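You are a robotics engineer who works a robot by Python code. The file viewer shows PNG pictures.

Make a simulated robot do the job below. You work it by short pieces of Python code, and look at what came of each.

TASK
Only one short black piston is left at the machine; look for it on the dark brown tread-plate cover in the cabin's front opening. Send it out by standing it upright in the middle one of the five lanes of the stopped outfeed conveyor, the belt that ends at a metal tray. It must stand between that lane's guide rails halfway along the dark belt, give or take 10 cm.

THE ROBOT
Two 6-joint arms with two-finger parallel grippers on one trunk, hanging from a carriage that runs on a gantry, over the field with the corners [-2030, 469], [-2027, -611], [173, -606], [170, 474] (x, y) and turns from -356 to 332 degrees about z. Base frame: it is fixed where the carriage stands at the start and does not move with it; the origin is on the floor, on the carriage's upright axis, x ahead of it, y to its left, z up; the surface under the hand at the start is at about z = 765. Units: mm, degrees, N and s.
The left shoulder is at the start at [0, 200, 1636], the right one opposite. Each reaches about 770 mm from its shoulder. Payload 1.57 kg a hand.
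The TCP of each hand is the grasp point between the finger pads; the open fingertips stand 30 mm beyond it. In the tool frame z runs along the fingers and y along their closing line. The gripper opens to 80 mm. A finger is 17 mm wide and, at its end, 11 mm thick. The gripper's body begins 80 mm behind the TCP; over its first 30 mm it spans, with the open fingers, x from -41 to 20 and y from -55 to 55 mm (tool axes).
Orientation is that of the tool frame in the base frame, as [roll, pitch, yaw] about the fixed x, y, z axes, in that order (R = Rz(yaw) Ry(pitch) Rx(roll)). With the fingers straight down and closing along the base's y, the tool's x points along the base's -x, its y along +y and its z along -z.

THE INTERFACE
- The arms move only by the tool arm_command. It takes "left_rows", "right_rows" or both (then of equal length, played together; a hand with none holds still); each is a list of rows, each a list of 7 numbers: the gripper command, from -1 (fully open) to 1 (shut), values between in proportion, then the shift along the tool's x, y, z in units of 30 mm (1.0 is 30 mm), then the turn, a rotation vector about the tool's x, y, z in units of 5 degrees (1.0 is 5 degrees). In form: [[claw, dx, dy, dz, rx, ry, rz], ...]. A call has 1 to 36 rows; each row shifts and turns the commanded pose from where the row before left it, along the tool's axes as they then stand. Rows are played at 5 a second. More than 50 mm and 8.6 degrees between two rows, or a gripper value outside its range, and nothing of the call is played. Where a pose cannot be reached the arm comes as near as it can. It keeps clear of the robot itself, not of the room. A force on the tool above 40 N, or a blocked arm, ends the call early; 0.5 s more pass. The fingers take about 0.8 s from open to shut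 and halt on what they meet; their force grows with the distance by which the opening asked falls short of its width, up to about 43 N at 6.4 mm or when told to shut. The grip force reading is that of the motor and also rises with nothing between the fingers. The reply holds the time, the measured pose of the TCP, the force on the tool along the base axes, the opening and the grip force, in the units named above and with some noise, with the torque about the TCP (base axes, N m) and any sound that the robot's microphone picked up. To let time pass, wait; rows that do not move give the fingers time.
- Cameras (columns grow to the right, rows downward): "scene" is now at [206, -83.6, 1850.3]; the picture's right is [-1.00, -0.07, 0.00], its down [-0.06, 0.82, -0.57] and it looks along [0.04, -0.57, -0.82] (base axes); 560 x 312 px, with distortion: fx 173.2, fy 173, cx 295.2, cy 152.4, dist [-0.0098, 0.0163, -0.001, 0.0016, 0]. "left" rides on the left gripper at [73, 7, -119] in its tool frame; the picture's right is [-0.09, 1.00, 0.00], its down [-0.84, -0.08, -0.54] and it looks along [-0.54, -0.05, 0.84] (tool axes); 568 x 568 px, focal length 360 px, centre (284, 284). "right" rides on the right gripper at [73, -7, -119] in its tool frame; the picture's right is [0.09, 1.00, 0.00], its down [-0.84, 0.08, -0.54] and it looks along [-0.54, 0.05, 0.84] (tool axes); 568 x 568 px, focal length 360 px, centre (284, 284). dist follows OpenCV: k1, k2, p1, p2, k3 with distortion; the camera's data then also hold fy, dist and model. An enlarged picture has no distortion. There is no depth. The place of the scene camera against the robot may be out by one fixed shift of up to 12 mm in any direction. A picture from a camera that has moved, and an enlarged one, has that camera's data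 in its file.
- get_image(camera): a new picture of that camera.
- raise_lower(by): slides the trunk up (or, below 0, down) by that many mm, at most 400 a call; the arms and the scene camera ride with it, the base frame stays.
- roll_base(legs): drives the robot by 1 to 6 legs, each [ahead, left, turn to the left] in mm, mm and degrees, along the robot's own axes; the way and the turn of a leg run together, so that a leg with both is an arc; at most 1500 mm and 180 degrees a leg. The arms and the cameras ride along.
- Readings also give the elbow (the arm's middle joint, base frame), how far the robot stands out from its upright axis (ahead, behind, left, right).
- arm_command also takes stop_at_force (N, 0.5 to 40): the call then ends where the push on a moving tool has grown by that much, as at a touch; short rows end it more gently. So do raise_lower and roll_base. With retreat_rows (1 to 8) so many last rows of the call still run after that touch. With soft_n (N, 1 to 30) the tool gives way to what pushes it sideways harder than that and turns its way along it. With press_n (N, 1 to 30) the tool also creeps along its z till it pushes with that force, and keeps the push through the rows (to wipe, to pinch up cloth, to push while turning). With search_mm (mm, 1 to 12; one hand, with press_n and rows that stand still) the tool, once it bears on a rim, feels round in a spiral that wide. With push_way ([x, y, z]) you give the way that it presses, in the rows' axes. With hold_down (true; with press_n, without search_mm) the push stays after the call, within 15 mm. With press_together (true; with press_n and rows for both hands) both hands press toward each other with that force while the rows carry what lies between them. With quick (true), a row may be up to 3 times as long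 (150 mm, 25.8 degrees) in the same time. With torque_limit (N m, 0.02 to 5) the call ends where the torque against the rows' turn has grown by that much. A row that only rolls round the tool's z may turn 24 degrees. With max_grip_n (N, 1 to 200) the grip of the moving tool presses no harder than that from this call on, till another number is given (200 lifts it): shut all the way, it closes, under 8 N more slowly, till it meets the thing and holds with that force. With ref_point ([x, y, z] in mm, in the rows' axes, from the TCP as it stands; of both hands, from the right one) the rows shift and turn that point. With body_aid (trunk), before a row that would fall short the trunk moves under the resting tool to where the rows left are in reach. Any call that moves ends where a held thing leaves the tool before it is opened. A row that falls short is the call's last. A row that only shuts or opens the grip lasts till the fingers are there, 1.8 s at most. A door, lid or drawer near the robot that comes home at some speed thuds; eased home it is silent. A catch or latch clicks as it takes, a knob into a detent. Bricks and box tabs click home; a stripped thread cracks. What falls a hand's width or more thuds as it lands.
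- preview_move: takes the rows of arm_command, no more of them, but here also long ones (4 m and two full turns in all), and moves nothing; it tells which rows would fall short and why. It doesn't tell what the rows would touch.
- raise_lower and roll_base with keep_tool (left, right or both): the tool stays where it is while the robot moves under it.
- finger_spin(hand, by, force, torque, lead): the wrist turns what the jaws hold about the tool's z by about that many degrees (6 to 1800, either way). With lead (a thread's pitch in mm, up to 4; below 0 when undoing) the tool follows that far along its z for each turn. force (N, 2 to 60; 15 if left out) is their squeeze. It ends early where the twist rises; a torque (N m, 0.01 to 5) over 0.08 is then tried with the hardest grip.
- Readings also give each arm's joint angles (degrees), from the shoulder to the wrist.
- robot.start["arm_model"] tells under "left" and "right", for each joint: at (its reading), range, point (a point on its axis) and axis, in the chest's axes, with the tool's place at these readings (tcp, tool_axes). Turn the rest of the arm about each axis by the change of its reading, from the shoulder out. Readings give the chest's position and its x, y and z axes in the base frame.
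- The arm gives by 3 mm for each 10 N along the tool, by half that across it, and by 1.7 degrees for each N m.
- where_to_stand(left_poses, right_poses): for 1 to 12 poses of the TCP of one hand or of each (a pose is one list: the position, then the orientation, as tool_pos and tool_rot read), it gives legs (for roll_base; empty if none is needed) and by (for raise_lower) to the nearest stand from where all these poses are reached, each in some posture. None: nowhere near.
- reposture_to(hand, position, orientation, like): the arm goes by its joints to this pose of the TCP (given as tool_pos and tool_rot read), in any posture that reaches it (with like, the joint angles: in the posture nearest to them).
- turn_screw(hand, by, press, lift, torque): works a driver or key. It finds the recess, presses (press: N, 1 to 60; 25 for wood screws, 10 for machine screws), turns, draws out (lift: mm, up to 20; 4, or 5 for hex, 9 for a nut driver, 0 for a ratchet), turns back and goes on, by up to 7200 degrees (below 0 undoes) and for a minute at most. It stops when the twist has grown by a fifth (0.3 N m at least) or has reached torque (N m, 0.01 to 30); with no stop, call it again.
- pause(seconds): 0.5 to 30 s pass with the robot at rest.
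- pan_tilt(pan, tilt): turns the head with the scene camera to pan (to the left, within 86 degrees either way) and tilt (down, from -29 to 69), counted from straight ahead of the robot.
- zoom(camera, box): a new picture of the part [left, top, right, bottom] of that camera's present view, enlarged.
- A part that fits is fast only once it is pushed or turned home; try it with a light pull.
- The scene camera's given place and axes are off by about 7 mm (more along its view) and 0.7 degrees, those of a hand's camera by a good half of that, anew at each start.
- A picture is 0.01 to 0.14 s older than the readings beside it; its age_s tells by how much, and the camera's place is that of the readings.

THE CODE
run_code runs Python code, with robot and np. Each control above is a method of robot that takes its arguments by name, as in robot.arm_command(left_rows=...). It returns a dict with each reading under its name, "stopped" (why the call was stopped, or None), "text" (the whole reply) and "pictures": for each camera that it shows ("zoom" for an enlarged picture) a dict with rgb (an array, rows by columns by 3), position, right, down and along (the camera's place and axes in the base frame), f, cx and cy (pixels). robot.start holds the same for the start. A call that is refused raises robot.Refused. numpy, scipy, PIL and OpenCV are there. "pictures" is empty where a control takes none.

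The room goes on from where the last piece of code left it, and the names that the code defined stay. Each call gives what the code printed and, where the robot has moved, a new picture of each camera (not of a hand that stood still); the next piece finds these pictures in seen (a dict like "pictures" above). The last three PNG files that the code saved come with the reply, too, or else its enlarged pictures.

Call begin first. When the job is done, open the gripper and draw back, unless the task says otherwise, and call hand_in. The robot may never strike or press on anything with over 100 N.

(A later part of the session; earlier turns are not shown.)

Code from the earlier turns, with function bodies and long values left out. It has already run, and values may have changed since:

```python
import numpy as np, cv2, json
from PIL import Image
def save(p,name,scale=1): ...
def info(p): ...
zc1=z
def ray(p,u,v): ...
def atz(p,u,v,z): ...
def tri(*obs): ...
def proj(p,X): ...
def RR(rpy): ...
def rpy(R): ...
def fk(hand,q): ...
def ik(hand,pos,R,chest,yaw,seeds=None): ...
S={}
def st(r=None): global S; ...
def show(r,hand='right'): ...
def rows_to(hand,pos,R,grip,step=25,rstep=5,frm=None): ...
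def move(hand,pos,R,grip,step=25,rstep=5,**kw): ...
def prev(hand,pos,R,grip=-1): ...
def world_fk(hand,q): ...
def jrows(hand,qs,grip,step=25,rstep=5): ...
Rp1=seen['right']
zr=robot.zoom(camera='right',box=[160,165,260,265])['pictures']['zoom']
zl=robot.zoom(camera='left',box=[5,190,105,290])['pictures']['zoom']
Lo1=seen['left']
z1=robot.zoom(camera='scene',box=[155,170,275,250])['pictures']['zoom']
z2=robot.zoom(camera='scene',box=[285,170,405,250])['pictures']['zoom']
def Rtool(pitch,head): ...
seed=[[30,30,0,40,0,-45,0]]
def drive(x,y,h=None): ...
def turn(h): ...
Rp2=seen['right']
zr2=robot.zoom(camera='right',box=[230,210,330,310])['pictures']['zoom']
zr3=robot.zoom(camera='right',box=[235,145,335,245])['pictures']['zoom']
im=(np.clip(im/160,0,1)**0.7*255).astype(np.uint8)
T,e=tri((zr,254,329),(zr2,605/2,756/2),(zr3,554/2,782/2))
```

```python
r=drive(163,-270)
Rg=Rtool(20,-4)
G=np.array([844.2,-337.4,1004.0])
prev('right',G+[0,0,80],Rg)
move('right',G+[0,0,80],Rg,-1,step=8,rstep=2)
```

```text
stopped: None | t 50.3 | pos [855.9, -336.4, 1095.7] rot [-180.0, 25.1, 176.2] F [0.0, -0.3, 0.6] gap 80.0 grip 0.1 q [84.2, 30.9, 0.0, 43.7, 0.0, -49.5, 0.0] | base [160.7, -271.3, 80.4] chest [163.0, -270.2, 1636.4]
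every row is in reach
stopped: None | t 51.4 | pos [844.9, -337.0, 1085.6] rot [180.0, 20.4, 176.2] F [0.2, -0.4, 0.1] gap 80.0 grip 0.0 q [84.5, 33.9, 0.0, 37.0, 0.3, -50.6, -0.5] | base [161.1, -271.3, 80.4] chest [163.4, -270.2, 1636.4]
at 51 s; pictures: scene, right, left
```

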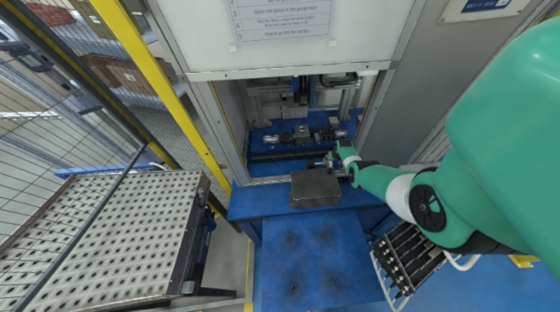

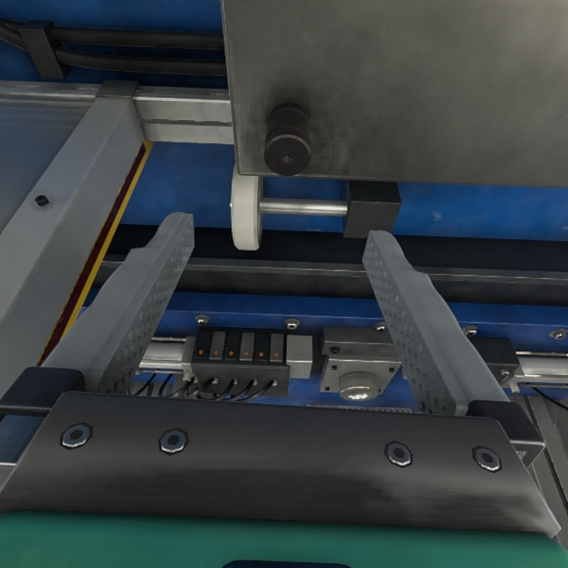

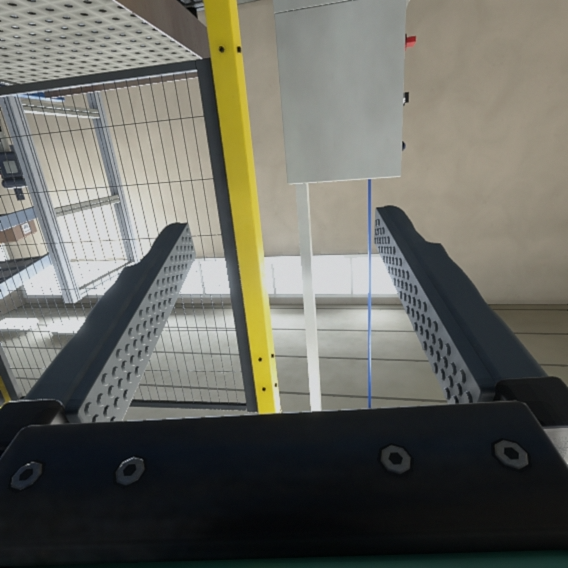

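```python
def bright(z,name,s=2,top=160):
    im=np.asarray(z['rgb']).astype(float); im=(np.clip(im/top,0,1)**0.7*255).astype(np.uint8)
    Image.fromarray(im).resize((im.shape[1]*s,im.shape[0]*s),Image.LANCZOS).save(name)
zr4=robot.zoom(camera='right',box=[238,90,338,190])['pictures']['zoom']; bright(zr4,'a.png',1)
print('pred',proj(zr4,[850.5,-337.8,999]))
show(st(robot.raise_lower(by=-50,stop_at_force=6)))
p=robot.get_image(camera='right')['pictures']['right']; c=proj(p,[850.5,-337.8,985]); print(c)
zr5=robot.zoom(camera='right',box=[int(c[0])-60,int(c[1])-60,int(c[0])+60,int(c[1])+60])['pictures']['zoom']; bright(zr5,'b.png',1)
print('pred',proj(zr5,[850.5,-337.8,999]))
```

```text
pred [276.28285475 387.23724361]
stopped: None | t 55.0 | pos [846.0, -337.7, 1034.9] rot [180.0, 20.3, 176.2] F [-0.5, -0.1, -0.7] gap 80.0 grip 0.0 q [84.5, 34.4, 0.0, 35.7, 0.3, -49.8, -0.5] | base [161.1, -271.3, 80.4] chest [164.3, -270.2, 1587.4]
[285.86281905 203.77314589]
pred [284.06744924 383.91239111]
at 55 s; pictures: scene, right, left, a.png, b.png
```

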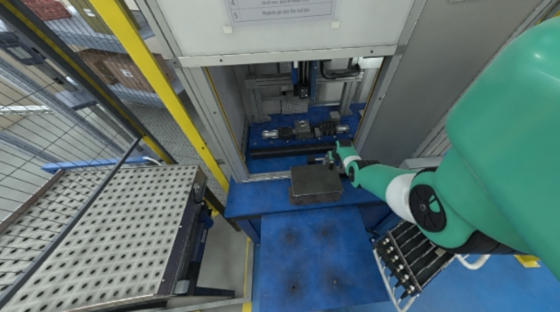

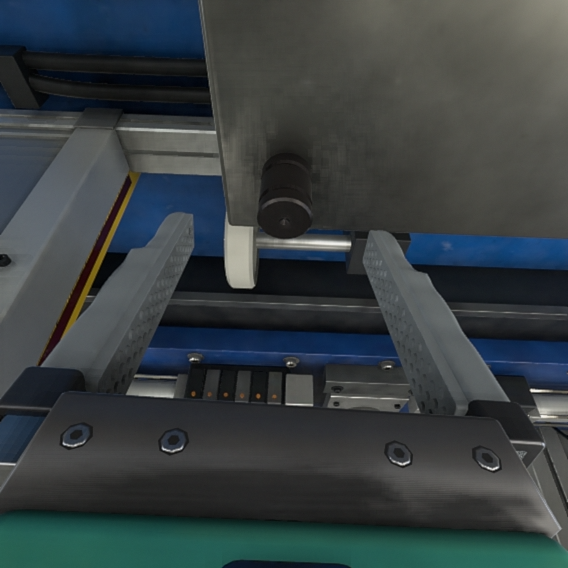

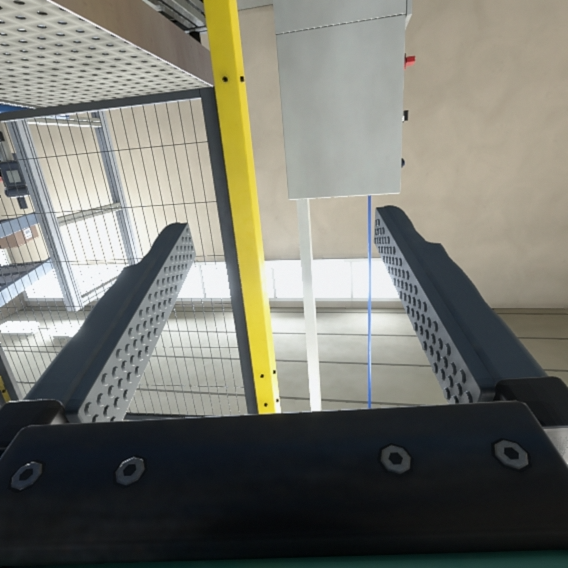

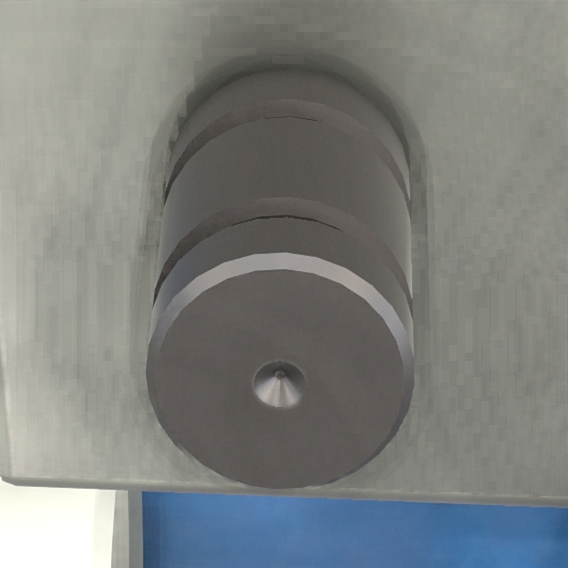

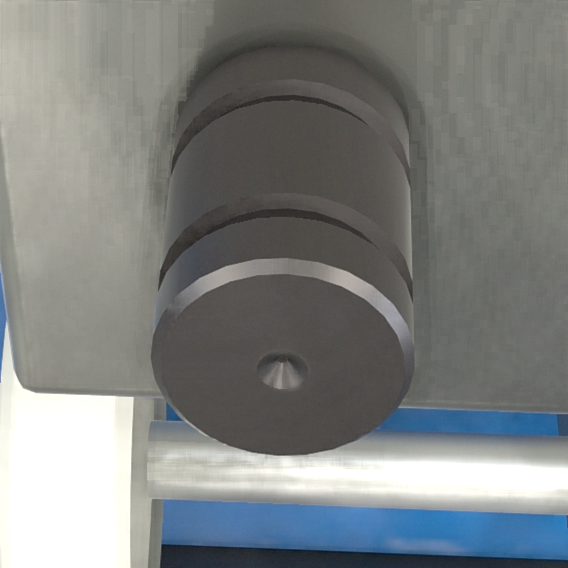

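```python
obs=[(zr2,605/2,756/2),(zr3,554/2,782/2),(zr4,279,384),(zr5,282,371)]
print(tri(*obs)); print(tri(*obs[2:]))
p=seen['right']; R=RR(S['right_tool_rot']); t=np.array(S['right_tool_pos'])
for y in (-40,40):
    for x in (8.5,-8.5): print(x,y,proj(p,t+R@[x,y,30]))
za=robot.zoom(camera='right',box=[140,190,240,290])['pictures']['zoom']; zb=robot.zoom(camera='right',box=[330,200,430,300])['pictures']['zoom']
for z,n,y in ((za,'a.png',-40),(zb,'b.png',40)):
    im=np.asarray(z['rgb']).astype(np.uint8).copy()
    for x in (8.5,-8.5):
        for zz in (30,20,10,0):
            u=proj(z,t+R@[x,y,zz]); cv2.circle(im,(int(u[0]),int(u[1])),3,(255,0,0),-1)
    Image.fromarray(im).save(n)
```

```text
(array([ 849.4, -337.7,  999.6]), [0.3, 0.6, 0.3, 0.9])
(array([ 853.3, -337.8,  994.2]), [0.2, 0.2])
8.5 -40 [194.08364513 220.52449688]
-8.5 -40 [195.64554037 254.57603117]
8.5 40 [372.95411224 235.7770077 ]
-8.5 40 [364.89136768 268.20007648]
at 55 s; pictures: a.png, b.png
```

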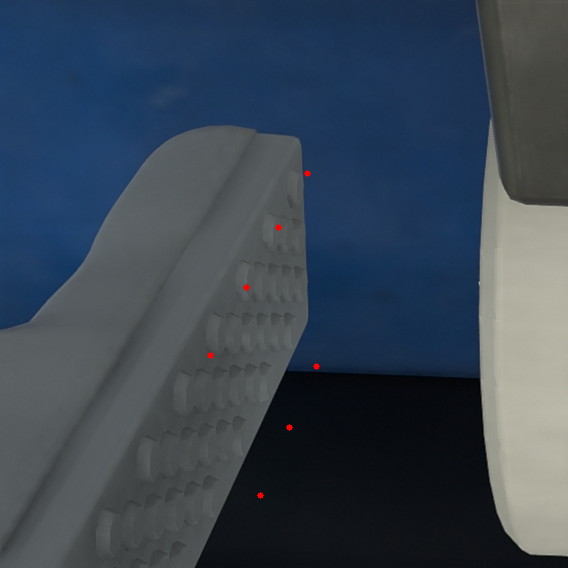

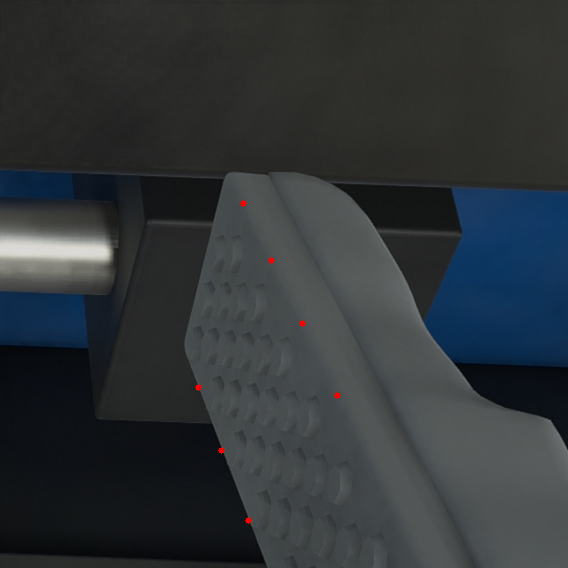

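```python
show(st(robot.raise_lower(by=-30,stop_at_force=5)))
st(robot.pan_tilt(pan=-86,tilt=45))
p=robot.get_image(camera='scene')['pictures']['scene']; c=proj(p,[851,-337.5,1000]); print(c)
z=robot.zoom(camera='scene',box=[int(c[0])-25,int(c[1])-16,int(c[0])+25,int(c[1])+16])['pictures']['zoom']; bright(z,'a.png',2,220)
```

```text
stopped: None | t 57.5 | pos [846.6, -337.8, 1003.1] rot [180.0, 20.3, 176.2] F [0.1, 0.3, -0.3] gap 80.0 grip 0.0 q [84.5, 34.3, 0.0, 36.0, 0.3, -50.1, -0.5] | base [161.1, -271.3, 80.4] chest [163.4, -270.5, 1556.3]
[331.07127521 178.37230256]
at 59 s; pictures: scene, right, left, a.png
```

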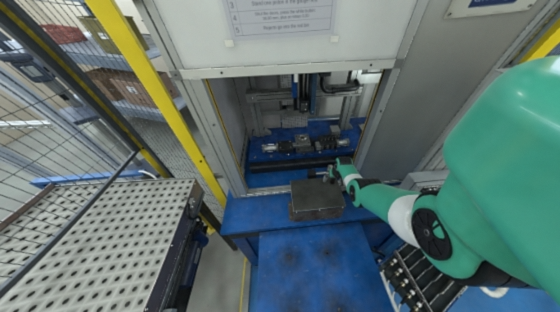

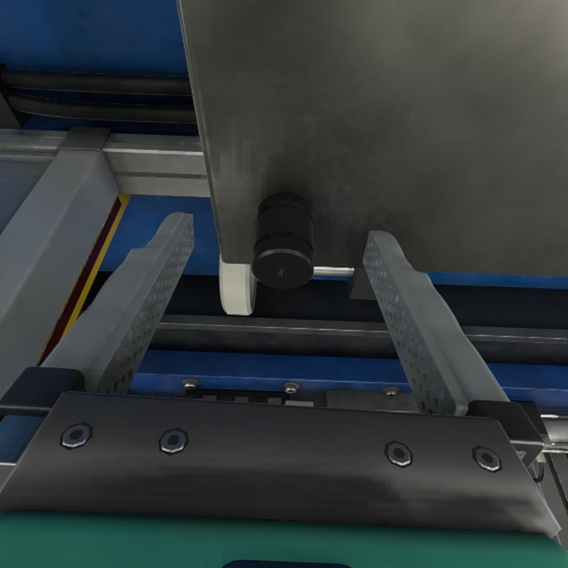

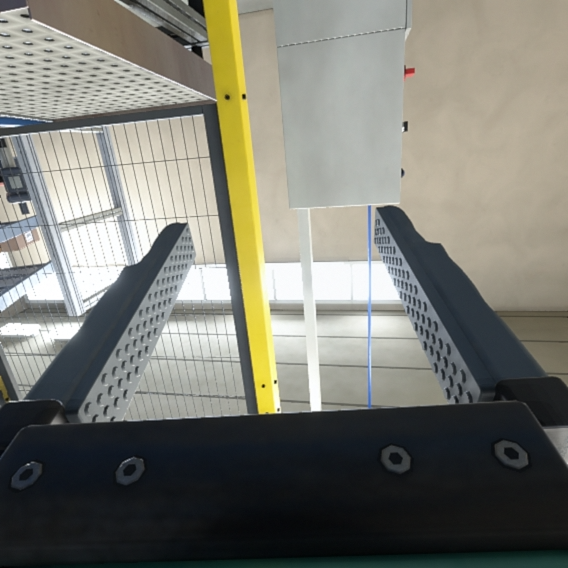

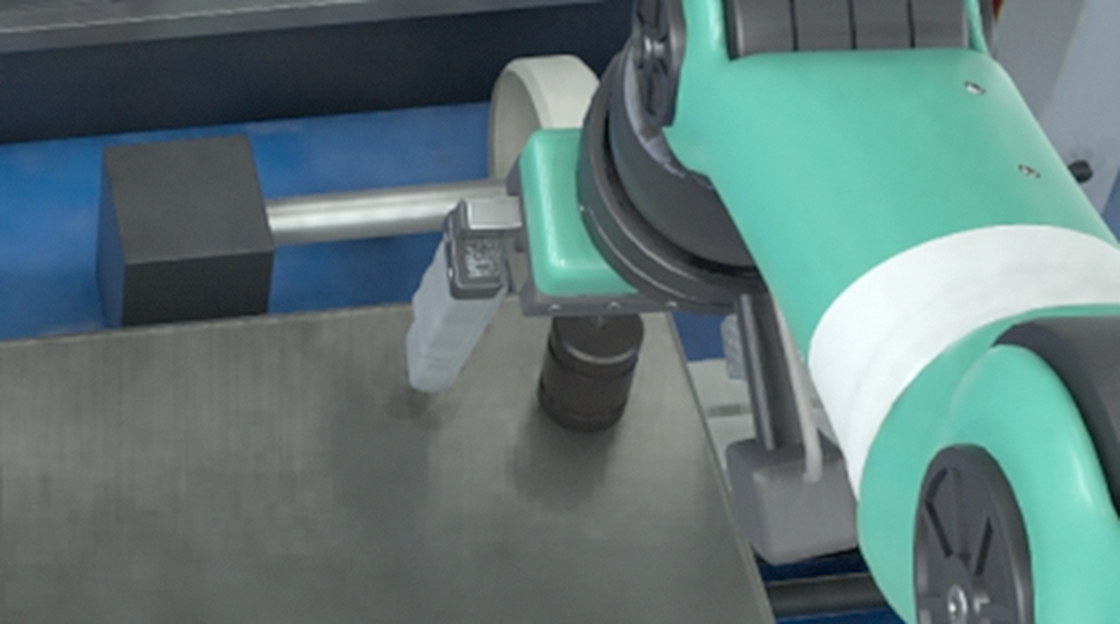

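```python
show(st(robot.arm_command(right_rows=[[0,0,0,0,0,0,0]]*4)))
zr6=robot.zoom(camera='right',box=[204,170,364,330])['pictures']['zoom']; bright(zr6,'a.png',2)
print(info(zr6)); print('pred top',proj(zr6,[850.5,-337.8,999])*2)
```

```text
stopped: None | t 59.9 | pos [846.9, -337.8, 1003.2] rot [179.9, 19.7, 176.2] F [0.5, 0.2, 1.0] gap 39.9 grip 0.1 q [84.5, 35.1, 0.0, 34.7, 0.3, -50.0, -0.5] | base [161.1, -271.3, 80.4] chest [163.4, -270.5, 1556.3]
{'position': [737.8, -336.9, 1089.8], 'right': [-0.022, 0.999, -0.029], 'down': [0.607, 0.036, 0.794], 'along': [0.794, 0.0, -0.608], 'f': 1276.1, 'cx': 284.0, 'cy': 404.7, 'age_s': 0.029}
pred top [553.93188644 744.31720309]
at 60 s; pictures: scene, right, a.png
```

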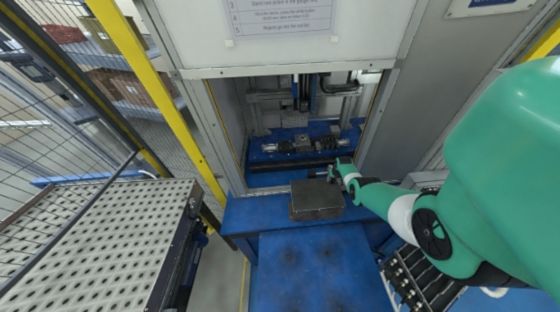

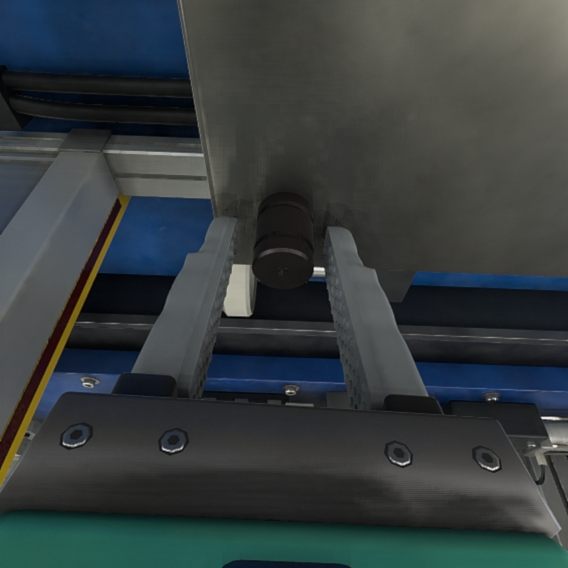

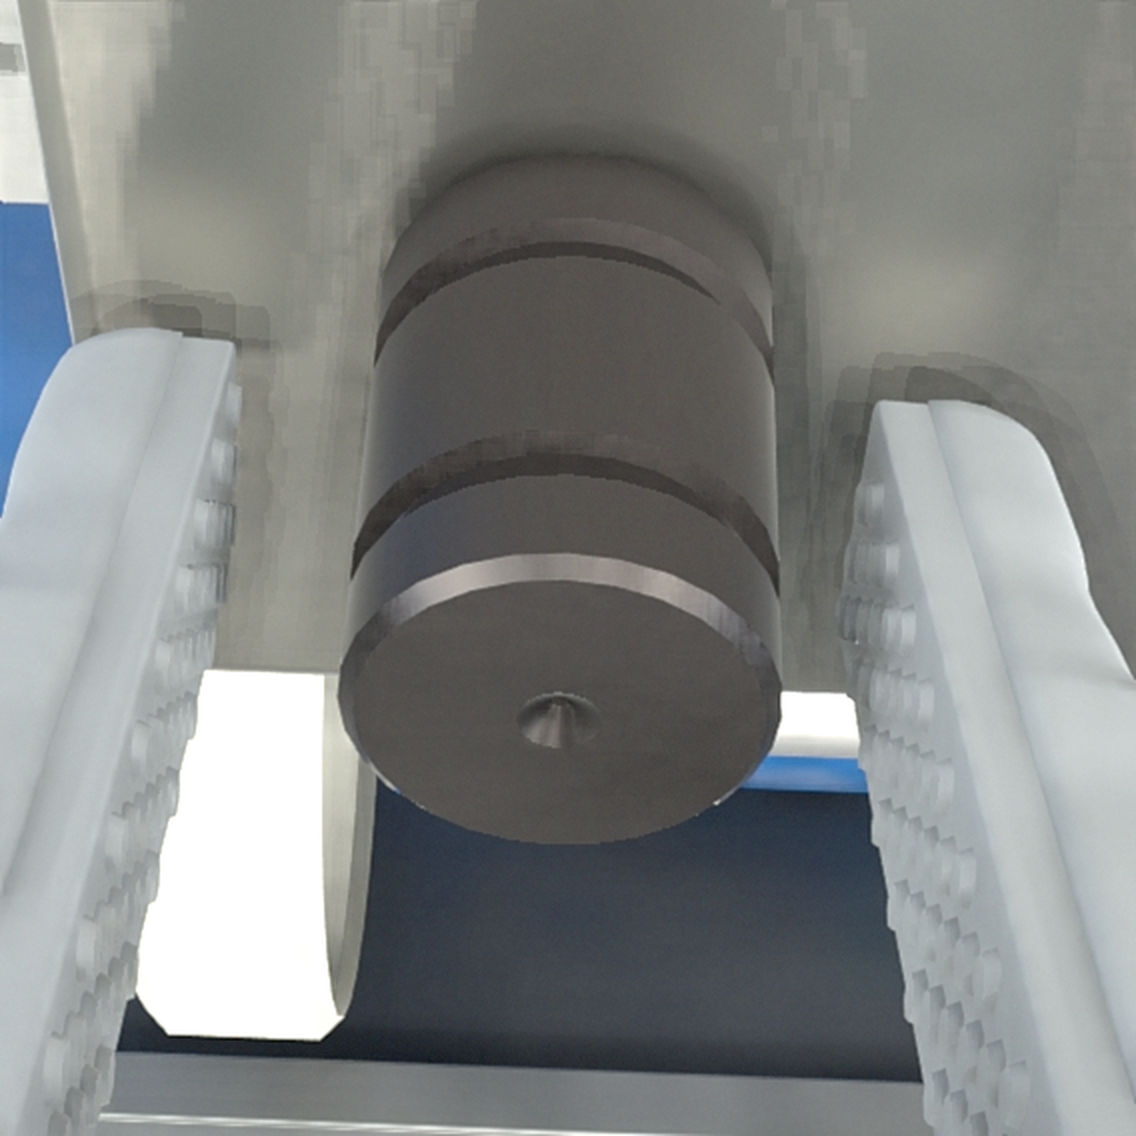

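```python
show(st(robot.arm_command(right_rows=[[0,0.8/30,1.3/30,0,0,0,0],[0,0,0,0,0,0,0]])))
show(st(robot.arm_command(right_rows=[[1,0,0,0,0,0,0]]*4,max_grip_n=25)))
show(st(robot.pause(seconds=0.6)))
GR=dict(pos=np.array(S['right_tool_pos']),R=RR(S['right_tool_rot']))
zg=robot.zoom(camera='right',box=[204,170,364,330])['pictures']['zoom']; bright(zg,'a.png',1)
```

```text
stopped: None | t 60.4 | pos [845.4, -336.3, 1004.0] rot [179.9, 19.7, 176.2] F [0.4, -0.6, 0.6] gap 39.9 grip 0.0 q [84.4, 34.7, 0.0, 35.5, 0.2, -50.4, -0.3] | base [161.1, -271.3, 80.4] chest [163.4, -270.4, 1556.3]
stopped: None | t 62.0 | pos [844.4, -336.6, 1003.4] rot [179.8, 20.1, 176.2] F [0.2, -0.4, 0.2] gap 25.0 grip 24.8 q [84.4, 33.6, 0.0, 37.5, 0.2, -50.9, -0.3] | base [161.1, -271.3, 80.4] chest [163.4, -270.5, 1556.3]
stopped: None | t 62.6 | pos [844.4, -336.6, 1003.4] rot [179.8, 20.1, 176.2] F [-0.3, -0.9, 0.2] gap 25.0 grip 24.6 q [84.4, 33.6, 0.0, 37.5, 0.2, -50.9, -0.3] | base [161.1, -271.3, 80.4] chest [163.4, -270.5, 1556.3]
at 63 s; pictures: scene, right, a.png
```

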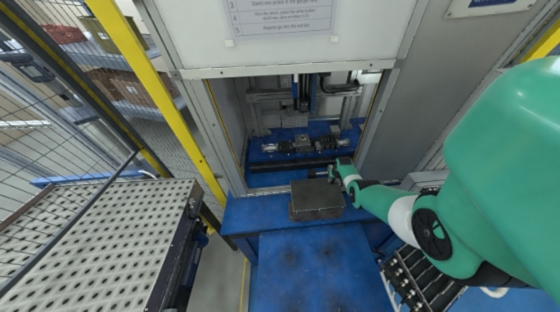

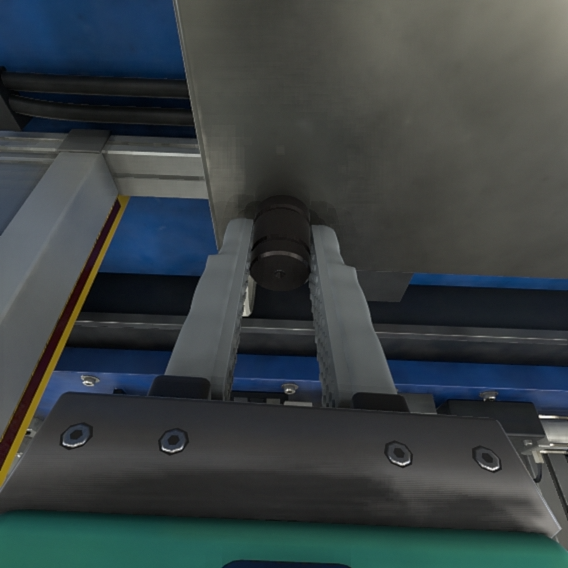

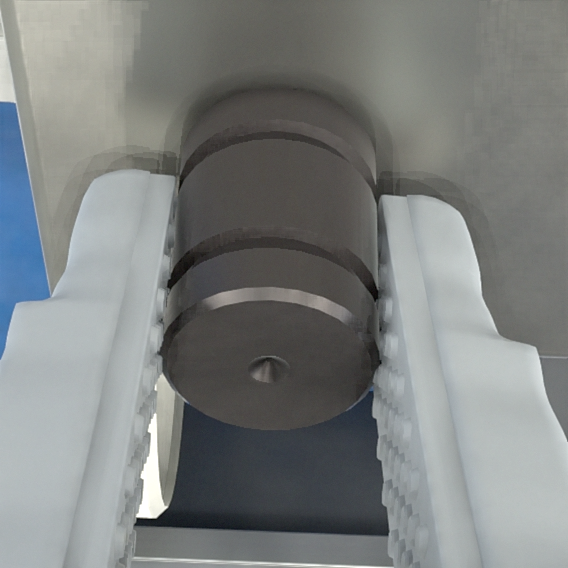

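```python
show(st(robot.raise_lower(by=80)))
show(st(robot.pause(seconds=1.0)))
zg2=robot.zoom(camera='right',box=[204,170,364,330])['pictures']['zoom']; bright(zg2,'a.png',1)
print(S['trunk travel left (down, up)'])
```

```text
stopped: None | t 64.1 | pos [844.0, -336.4, 1083.1] rot [179.8, 20.1, 176.2] F [-0.6, -0.3, -1.4] gap 25.0 grip 24.6 q [84.4, 33.6, 0.0, 37.5, 0.2, -50.9, -0.3] | base [161.1, -271.3, 80.4] chest [163.1, -271.1, 1636.4]
stopped: None | t 65.1 | pos [844.2, -336.5, 1083.5] rot [179.8, 20.1, 176.2] F [0.3, -0.3, -1.5] gap 25.0 grip 24.6 q [84.4, 33.5, 0.0, 37.7, 0.2, -51.0, -0.3] | base [161.1, -271.3, 80.4] chest [163.1, -271.1, 1636.4]
[-635.0, 1.0]
at 65 s; pictures: scene, right, left, a.png
```

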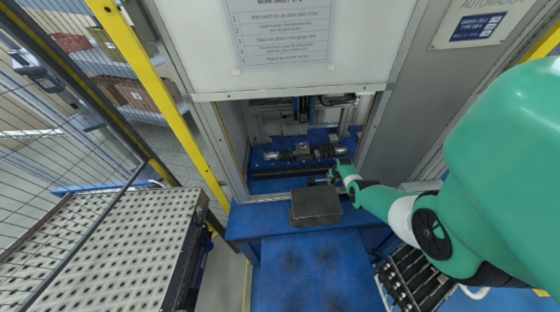

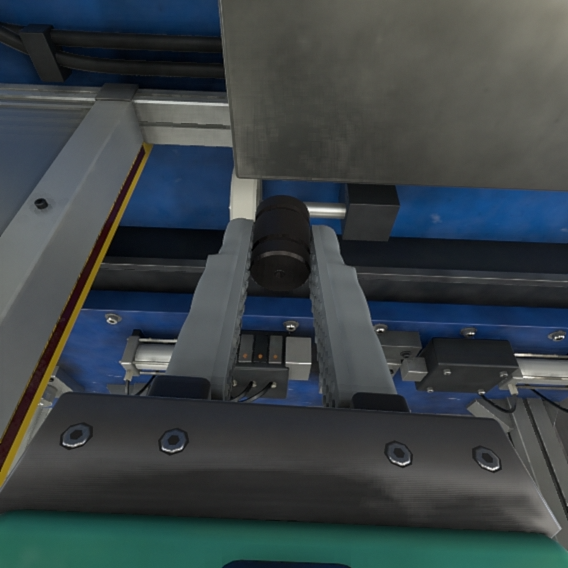

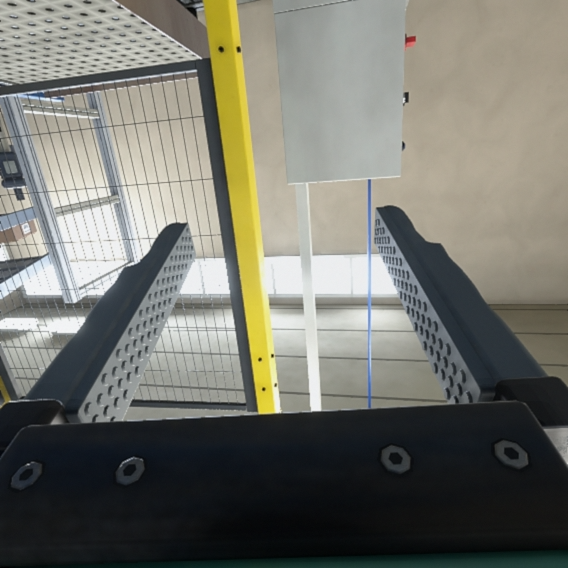

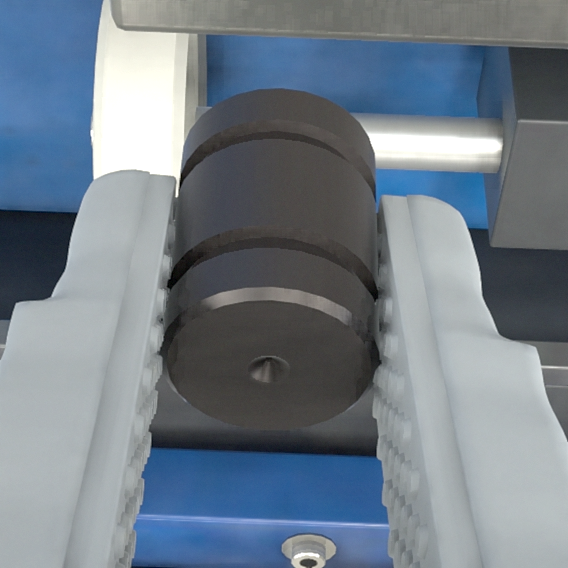

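```python
r=drive(5,-271)
rows=jrows('right',[[84,31,0,46,0,-51,0],[0,-30,0,120,0,-44,0]],1,step=22,rstep=4)
print(len(rows))
t=robot.preview_move(right_rows=rows[:36])['text']; print(t)
if 'every row' in t and not r['stopped']:
    for i in range(0,len(rows),36):
        r=st(robot.arm_command(right_rows=rows[i:i+36])); show(r)
        if r['stopped']: break
print(S['stands out'])
```

```text
stopped: None | t 66.7 | pos [684.1, -337.9, 1083.7] rot [180.0, 20.2, 176.1] F [-0.7, -0.7, -1.3] gap 25.0 grip 24.0 q [84.4, 33.6, 0.0, 37.7, 0.2, -51.0, -0.3] | base [4.6, -271.6, 80.6] chest [3.7, -270.5, 1635.3]
37
every row is in reach
stopped: None | t 74.4 | pos [258.0, -28.4, 1160.6] rot [179.9, 45.2, -102.3] F [0.5, 0.0, -1.7] gap 25.0 grip 24.5 q [2.5, -28.3, 0.0, 118.2, 0.0, -44.7, 0.1] | base [4.1, -271.6, 80.6] chest [3.2, -270.6, 1635.3]
stopped: None | t 75.3 | pos [246.6, -32.4, 1166.5] rot [179.8, 46.0, -99.7] F [0.5, 0.4, -1.4] gap 25.0 grip 24.4 q [0.7, -30.0, 0.0, 120.1, 1.0, -44.2, -1.2] | base [0.6, -267.3, 80.2] chest [3.2, -270.6, 1635.3]
[363.0, 179.0, 263.0, 263.0]
at 75 s; pictures: scene, right, left
```

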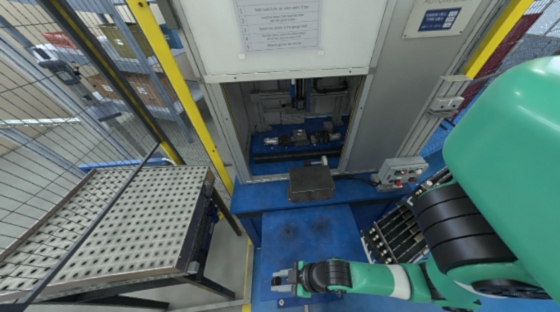

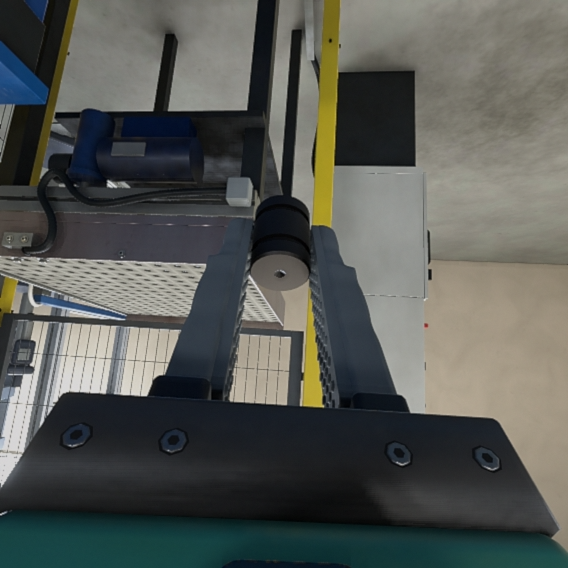

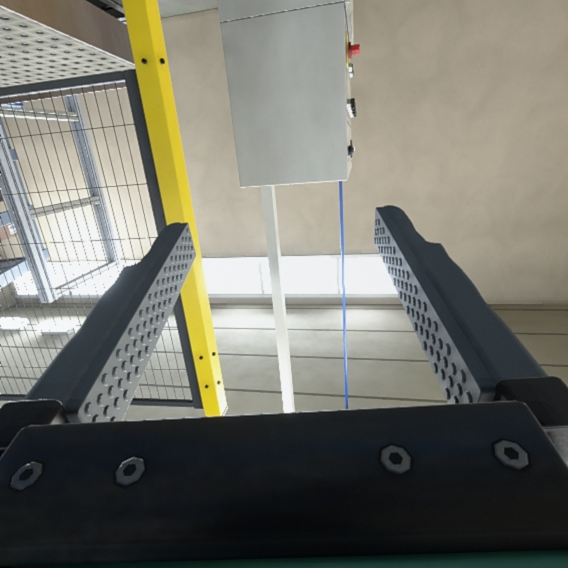

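```python
r=drive(-200,190)
if not r['stopped']: r=turn(-90)
st(robot.pan_tilt(pan=0,tilt=69))
p=robot.get_image(camera='scene')['pictures']['scene']; print(info(p)); so2=p
def zat(cam,p,X,w,h):
    c=proj(p,X); W=p['rgb'].shape[1]; H=p['rgb'].shape[0]
    l=int(np.clip(c[0]-w/2,0,W-w)); t=int(np.clip(c[1]-h/2,0,H-h))
    return robot.zoom(camera=cam,box=[l,t,l+w,t+h])['pictures']['zoom']
z3=zat('scene',p,[-80,-303,1000],130,72); save(z3,'a.png',2)
z4=zat('scene',p,[-620,-303,1000],130,72); save(z4,'b.png',2)
```

```text
stopped: None | t 78.3 | pos [43.5, 425.4, 1167.1] rot [179.8, 46.0, -99.4] F [0.3, 0.7, 0.1] gap 25.0 grip 24.1 q [0.8, -30.0, 0.0, 120.1, 1.2, -44.1, -1.5] | base [-199.2, 185.9, 80.6] chest [-198.9, 187.2, 1637.2]
stopped: None | t 85.3 | pos [-381.2, -99.4, 1167.7] rot [179.8, 46.1, 93.7] F [0.9, 0.3, -2.1] gap 25.0 grip 24.3 q [0.9, -30.0, 0.0, 120.1, 1.2, -44.1, -1.5] | base [-195.7, 183.1, -86.4] chest [-198.8, 187.1, 1637.2]
{'position': [-181.5, -75.7, 1832.4], 'right': [-0.998, -0.064, 0.0], 'down': [-0.06, 0.93, -0.363], 'along': [0.023, -0.362, -0.932], 'f': 173.2, 'cx': 295.2, 'cy': 152.4, 'fy': 173.0, 'dist': [-0.01, 0.016, -0.001, 0.002, 0.0], 'model': 'radial', 'age_s': 0.044}
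at 87 s; pictures: scene, right, left, a.png, b.png
```

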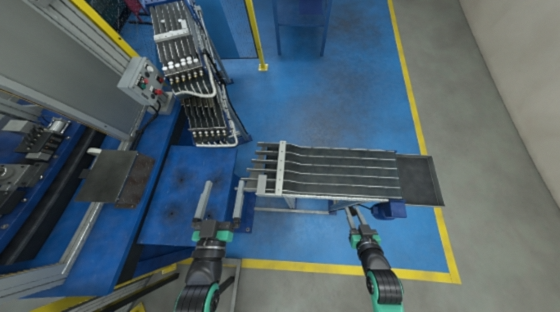

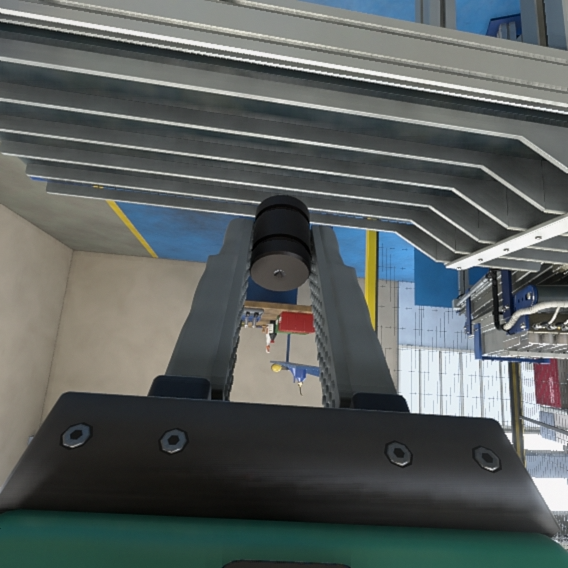

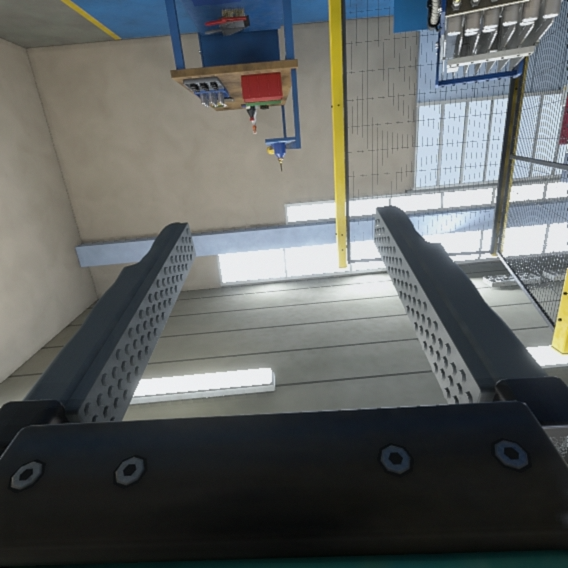

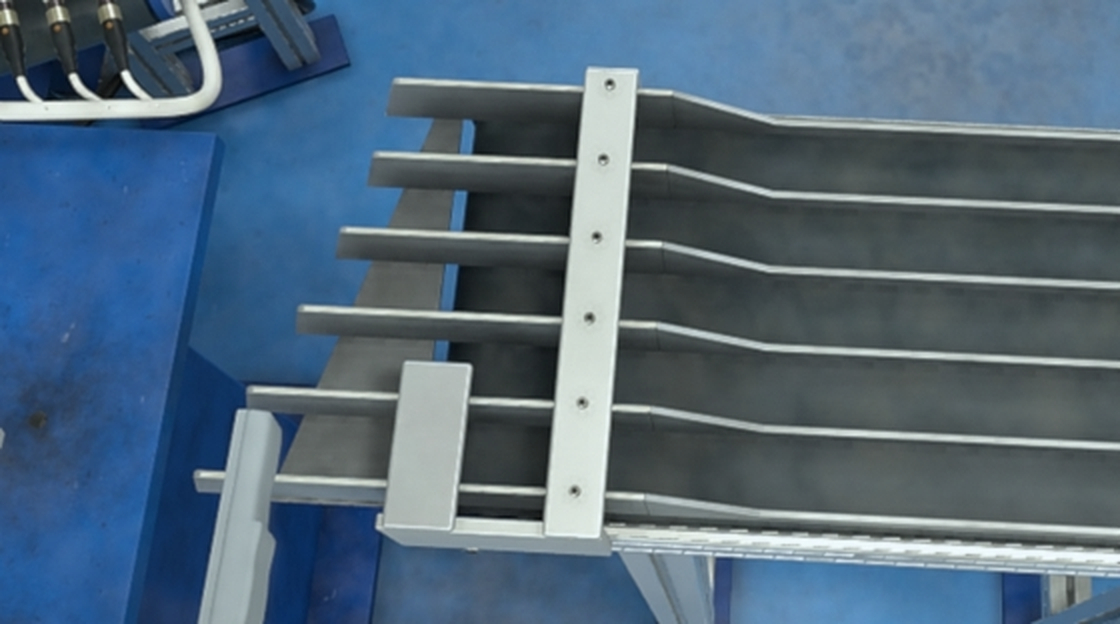

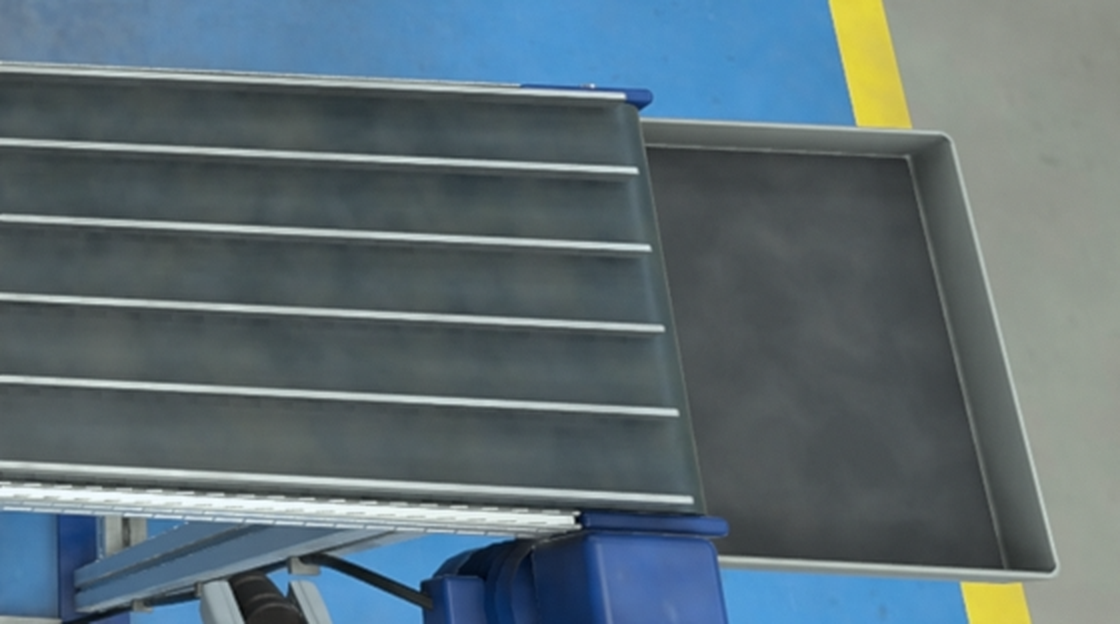

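```python
Ro2=seen['right']
for zb in (960,980):
    print(zb,'start',np.round(atz(z3,455/2,295/2,zb)),np.round(atz(z1,465/2,300/2,zb)),'end',np.round(atz(z4,672/2,290/2,zb)),np.round(atz(z2,580/2,305/2,zb)))
for a,b,c in [((535,106),(627,97),(47,193)),((542,184),(637,171),(26,173)),((550,264),(650,248),(2,152))]:
    print('rail end',tri((z2,a[0]/2,a[1]/2),(z4,b[0]/2,b[1]/2),(Ro2,*c)))
for a,b in [((677,243),(411,222)),((685,181),(429,206)),((700,95),(454,188))]:
    print('bend low',tri((Lo1,a[0]/2,a[1]/2),(Ro2,*b)))
for b in [(627,97),(637,171),(650,248),(663,328),(678,412),(692,499)]: print(np.round(atz(z4,b[0]/2,b[1]/2,1012),1))
for b in [(770,120),(770,195),(768,270),(765,348),(762,428),(760,512)]: print(np.round(atz(z3,b[0]/2,b[1]/2,1012),1))
save(Ro2,'a.png',2)
```

```text
960 start [  -5. -322.  960.] [   5. -306.  960.] end [-704. -332.  960.] [-690. -314.  960.]
980 start [  -9. -316.  980.] [  -6. -305.  980.] end [-692. -327.  980.] [-685. -313.  980.]
rail end (array([-658.8, -430. , 1011.9]), [3.3, 5.1, 4.5])
rail end (array([-660.2, -384.3, 1008.5]), [4.1, 5.5, 4.4])
rail end (array([-660.2, -338.2, 1008.9]), [4.4, 5.5, 5.4])
bend low (array([-181.4, -400.1, 1015.6]), [8.8, 8.8])
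bend low (array([-181.5, -356.6, 1012.8]), [10.9, 10.9])
bend low (array([-181. , -308.7, 1013. ]), [12.5, 12.5])
[-664.  -433.4 1012. ]
[-663.2 -387.2 1012. ]
[-663.9 -341.1 1012. ]
[-664.3 -294.9 1012. ]
[-665.4 -248.5 1012. ]
[-665.7 -202.3 1012. ]
[-190.1 -427.4 1012. ]
[-192.6 -379.6 1012. ]
[-193.8 -333.5 1012. ]
[-194.6 -287.4 1012. ]
[-195.3 -241.9 1012. ]
[-196.7 -196.1 1012. ]
at 87 s; pictures: a.png
```

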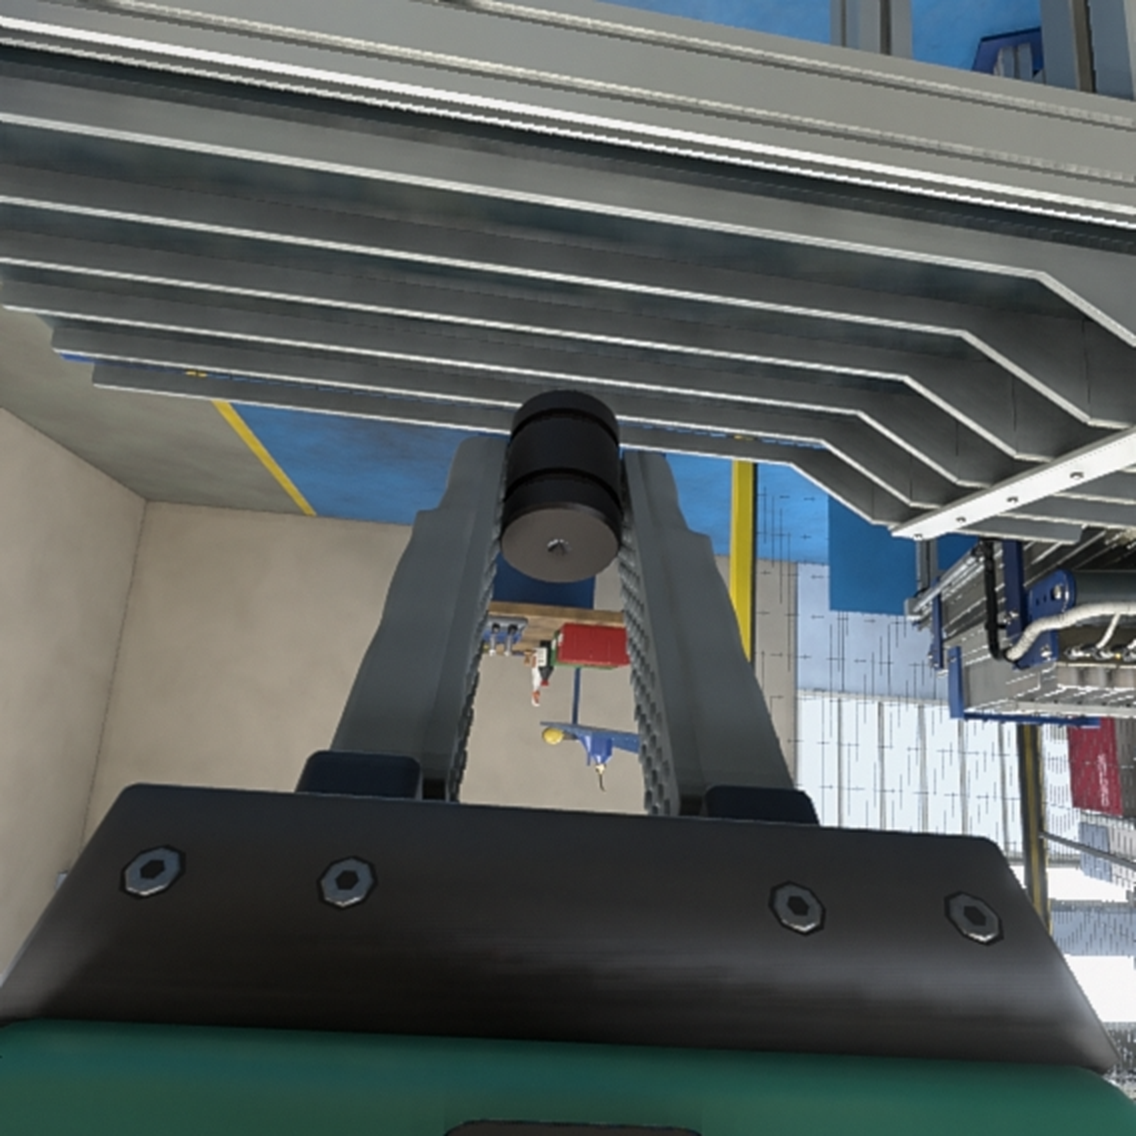

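```python
for a,b in [((677,243),(795,465)),((685,181),(823,443)),((700,95),(860,413))]:
    print('bend low',tri((Lo1,a[0]/2,a[1]/2),(Ro2,b[0]/2,b[1]/2)))
r=drive(-150,193)
HD=-89.4
way=[([-346,-225,1145],40),([-346,-290,1120],30)]
for pos,pit in way:
    R=Rtool(pit,HD)
    rows=rows_to('right',pos,R,1,step=15,rstep=3)
    t=robot.preview_move(right_rows=rows)['text']; print(t)
    if 'every row' not in t: break
    r=move('right',pos,R,1,step=15,rstep=3)
    if r['stopped']: break
```

```text
bend low (array([-182.7, -424. , 1012.8]), [2.0, 2.0])
bend low (array([-185. , -376.3, 1014. ]), [2.6, 2.6])
bend low (array([-185.1, -330.1, 1013. ]), [2.8, 2.8])
stopped: None | t 88.5 | pos [-336.3, -89.2, 1169.0] rot [179.8, 46.1, 93.7] F [-0.5, 0.6, -1.4] gap 25.0 grip 24.8 q [0.9, -30.0, 0.0, 120.1, 1.2, -44.1, -1.5] | base [-151.6, 196.6, -86.2] chest [-153.4, 197.7, 1636.4]
every row is in reach
stopped: stopped in row 10 (right hand): the held thing left the tool; the commanded pose is now the measured one | t 91.4 | pos [-344.8, -225.6, 1143.5] rot [179.8, 39.9, 90.7] F [-0.5, -0.5, 1.2] gap 8.6 grip 0.1 q [2.6, -1.1, 0.0, 95.2, -0.2, -54.2, 0.5] | base [-151.4, 196.6, -86.2] chest [-153.2, 197.7, 1636.4]
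at 91 s; pictures: scene, right, left
```

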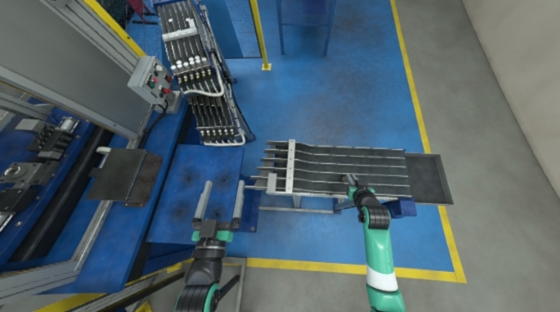

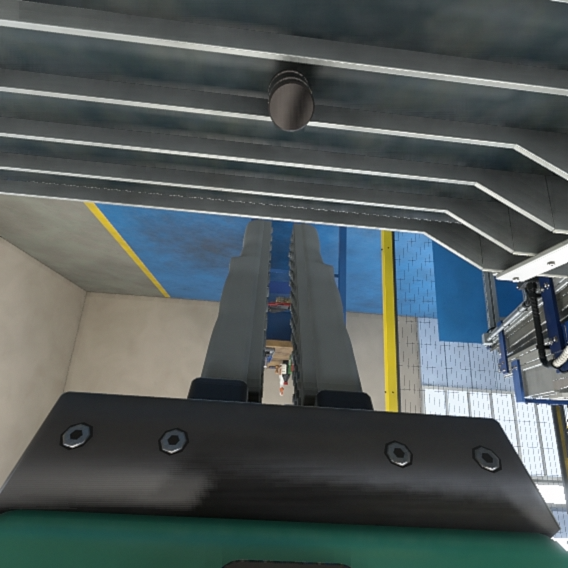

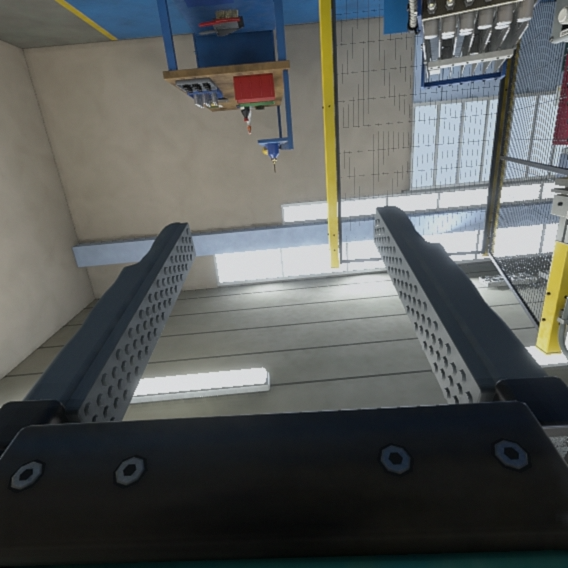

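```python
print(r['text'])
Rd0=seen['right']
r=st(robot.pause(seconds=1.5)); print(r['text'][-300:])
Rd1=robot.get_image(camera='right')['pictures']['right']
zd1=robot.zoom(camera='right',box=[221,30,361,170])['pictures']['zoom']; bright(zd1,'a.png',2); print(info(zd1))
p=robot.get_image(camera='scene')['pictures']['scene']
zd2=zat('scene',p,[-346,-290,1000],70,40); bright(zd2,'b.png',2,220); print(info(zd2))
save(Rd1,'c.png',2)
```

```text
t: 91.4
left_tool_pos: [67.8, -120.6, 1352.7]
left_tool_rot: [-180.0, 78.0, 93.9]
left_contact_force: [0.0, -0.2, 0.3]
left_torque: [0.0, -0.02, 0.02]
left_finger_gap: 79.8
left_grasp_force: 0.2
left_joint angles: [0.5, -30.0, 0.0, 138.2, 0.9, -30.2, -0.8]
left_elbow: [34.9, 332.2, 1358.1]
right_tool_pos: [-344.8, -225.6, 1143.5]
right_tool_rot: [179.8, 39.9, 90.7]
right_contact_force: [-0.5, -0.5, 1.2]
right_torque: [0.0, 0.0, -0.01]
right_finger_gap: 8.6
right_grasp_force: 0.1
right_joint angles: [2.6, -1.1, 0.0, 95.2, -0.2, -54.2, 0.5]
right_elbow: [-354.0, 156.4, 1332.7]
right joints allow a turn about the tool's z of: [170.0, -170.0]
trunk travel left (down, up): [-635.0, 1.0]
robot x, y, heading: [-151.4, 196.6, -86.2]
stands out: [435.0, 179.0, 263.0, 265.0]
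chest position: [-153.2, 197.7, 1636.4]
chest axes: [[0.0649, -0.9979, 0.0], [0.9979, 0.0649, 0.0], [0.0, 0.0, 1.0]]
head pan, tilt: [0.0, 68.7]
heard: thud
stopped in row 10 (right hand): the held thing left the tool; the commanded pose is now the measured one
w: [-354.0, 156.4, 1332.7]
trunk travel left (down, up): [-635.0, 1.0]
robot x, y, heading: [-151.4, 196.6, -86.2]
stands out: [435.0, 179.0, 263.0, 265.0]
chest position: [-153.2, 197.7, 1636.4]
chest axes: [[0.0649, -0.9979, 0.0], [0.9979, 0.0649, 0.0], [0.0, 0.0, 1.0]]
head pan, tilt: [0.0, 68.7]
{'position': [-353.5, -91.2, 1186.5], 'right': [0.995, 0.084, -0.055], 'down': [0.078, -0.294, 0.953], 'along': [0.063, -0.952, -0.299], 'f': 1458.4, 'cx': 255.6, 'cy': 1030.5, 'age_s': 0.048}
{'position': [-136.8, -65.7, 1832.4], 'right': [-0.998, -0.065, 0.0], 'down': [-0.06, 0.93, -0.363], 'along': [0.023, -0.362, -0.932], 'f': 1345.7, 'cx': -68.0, 'cy': -4.6, 'age_s': 0.046}
at 93 s; pictures: scene, right, a.png, b.png, c.png
```

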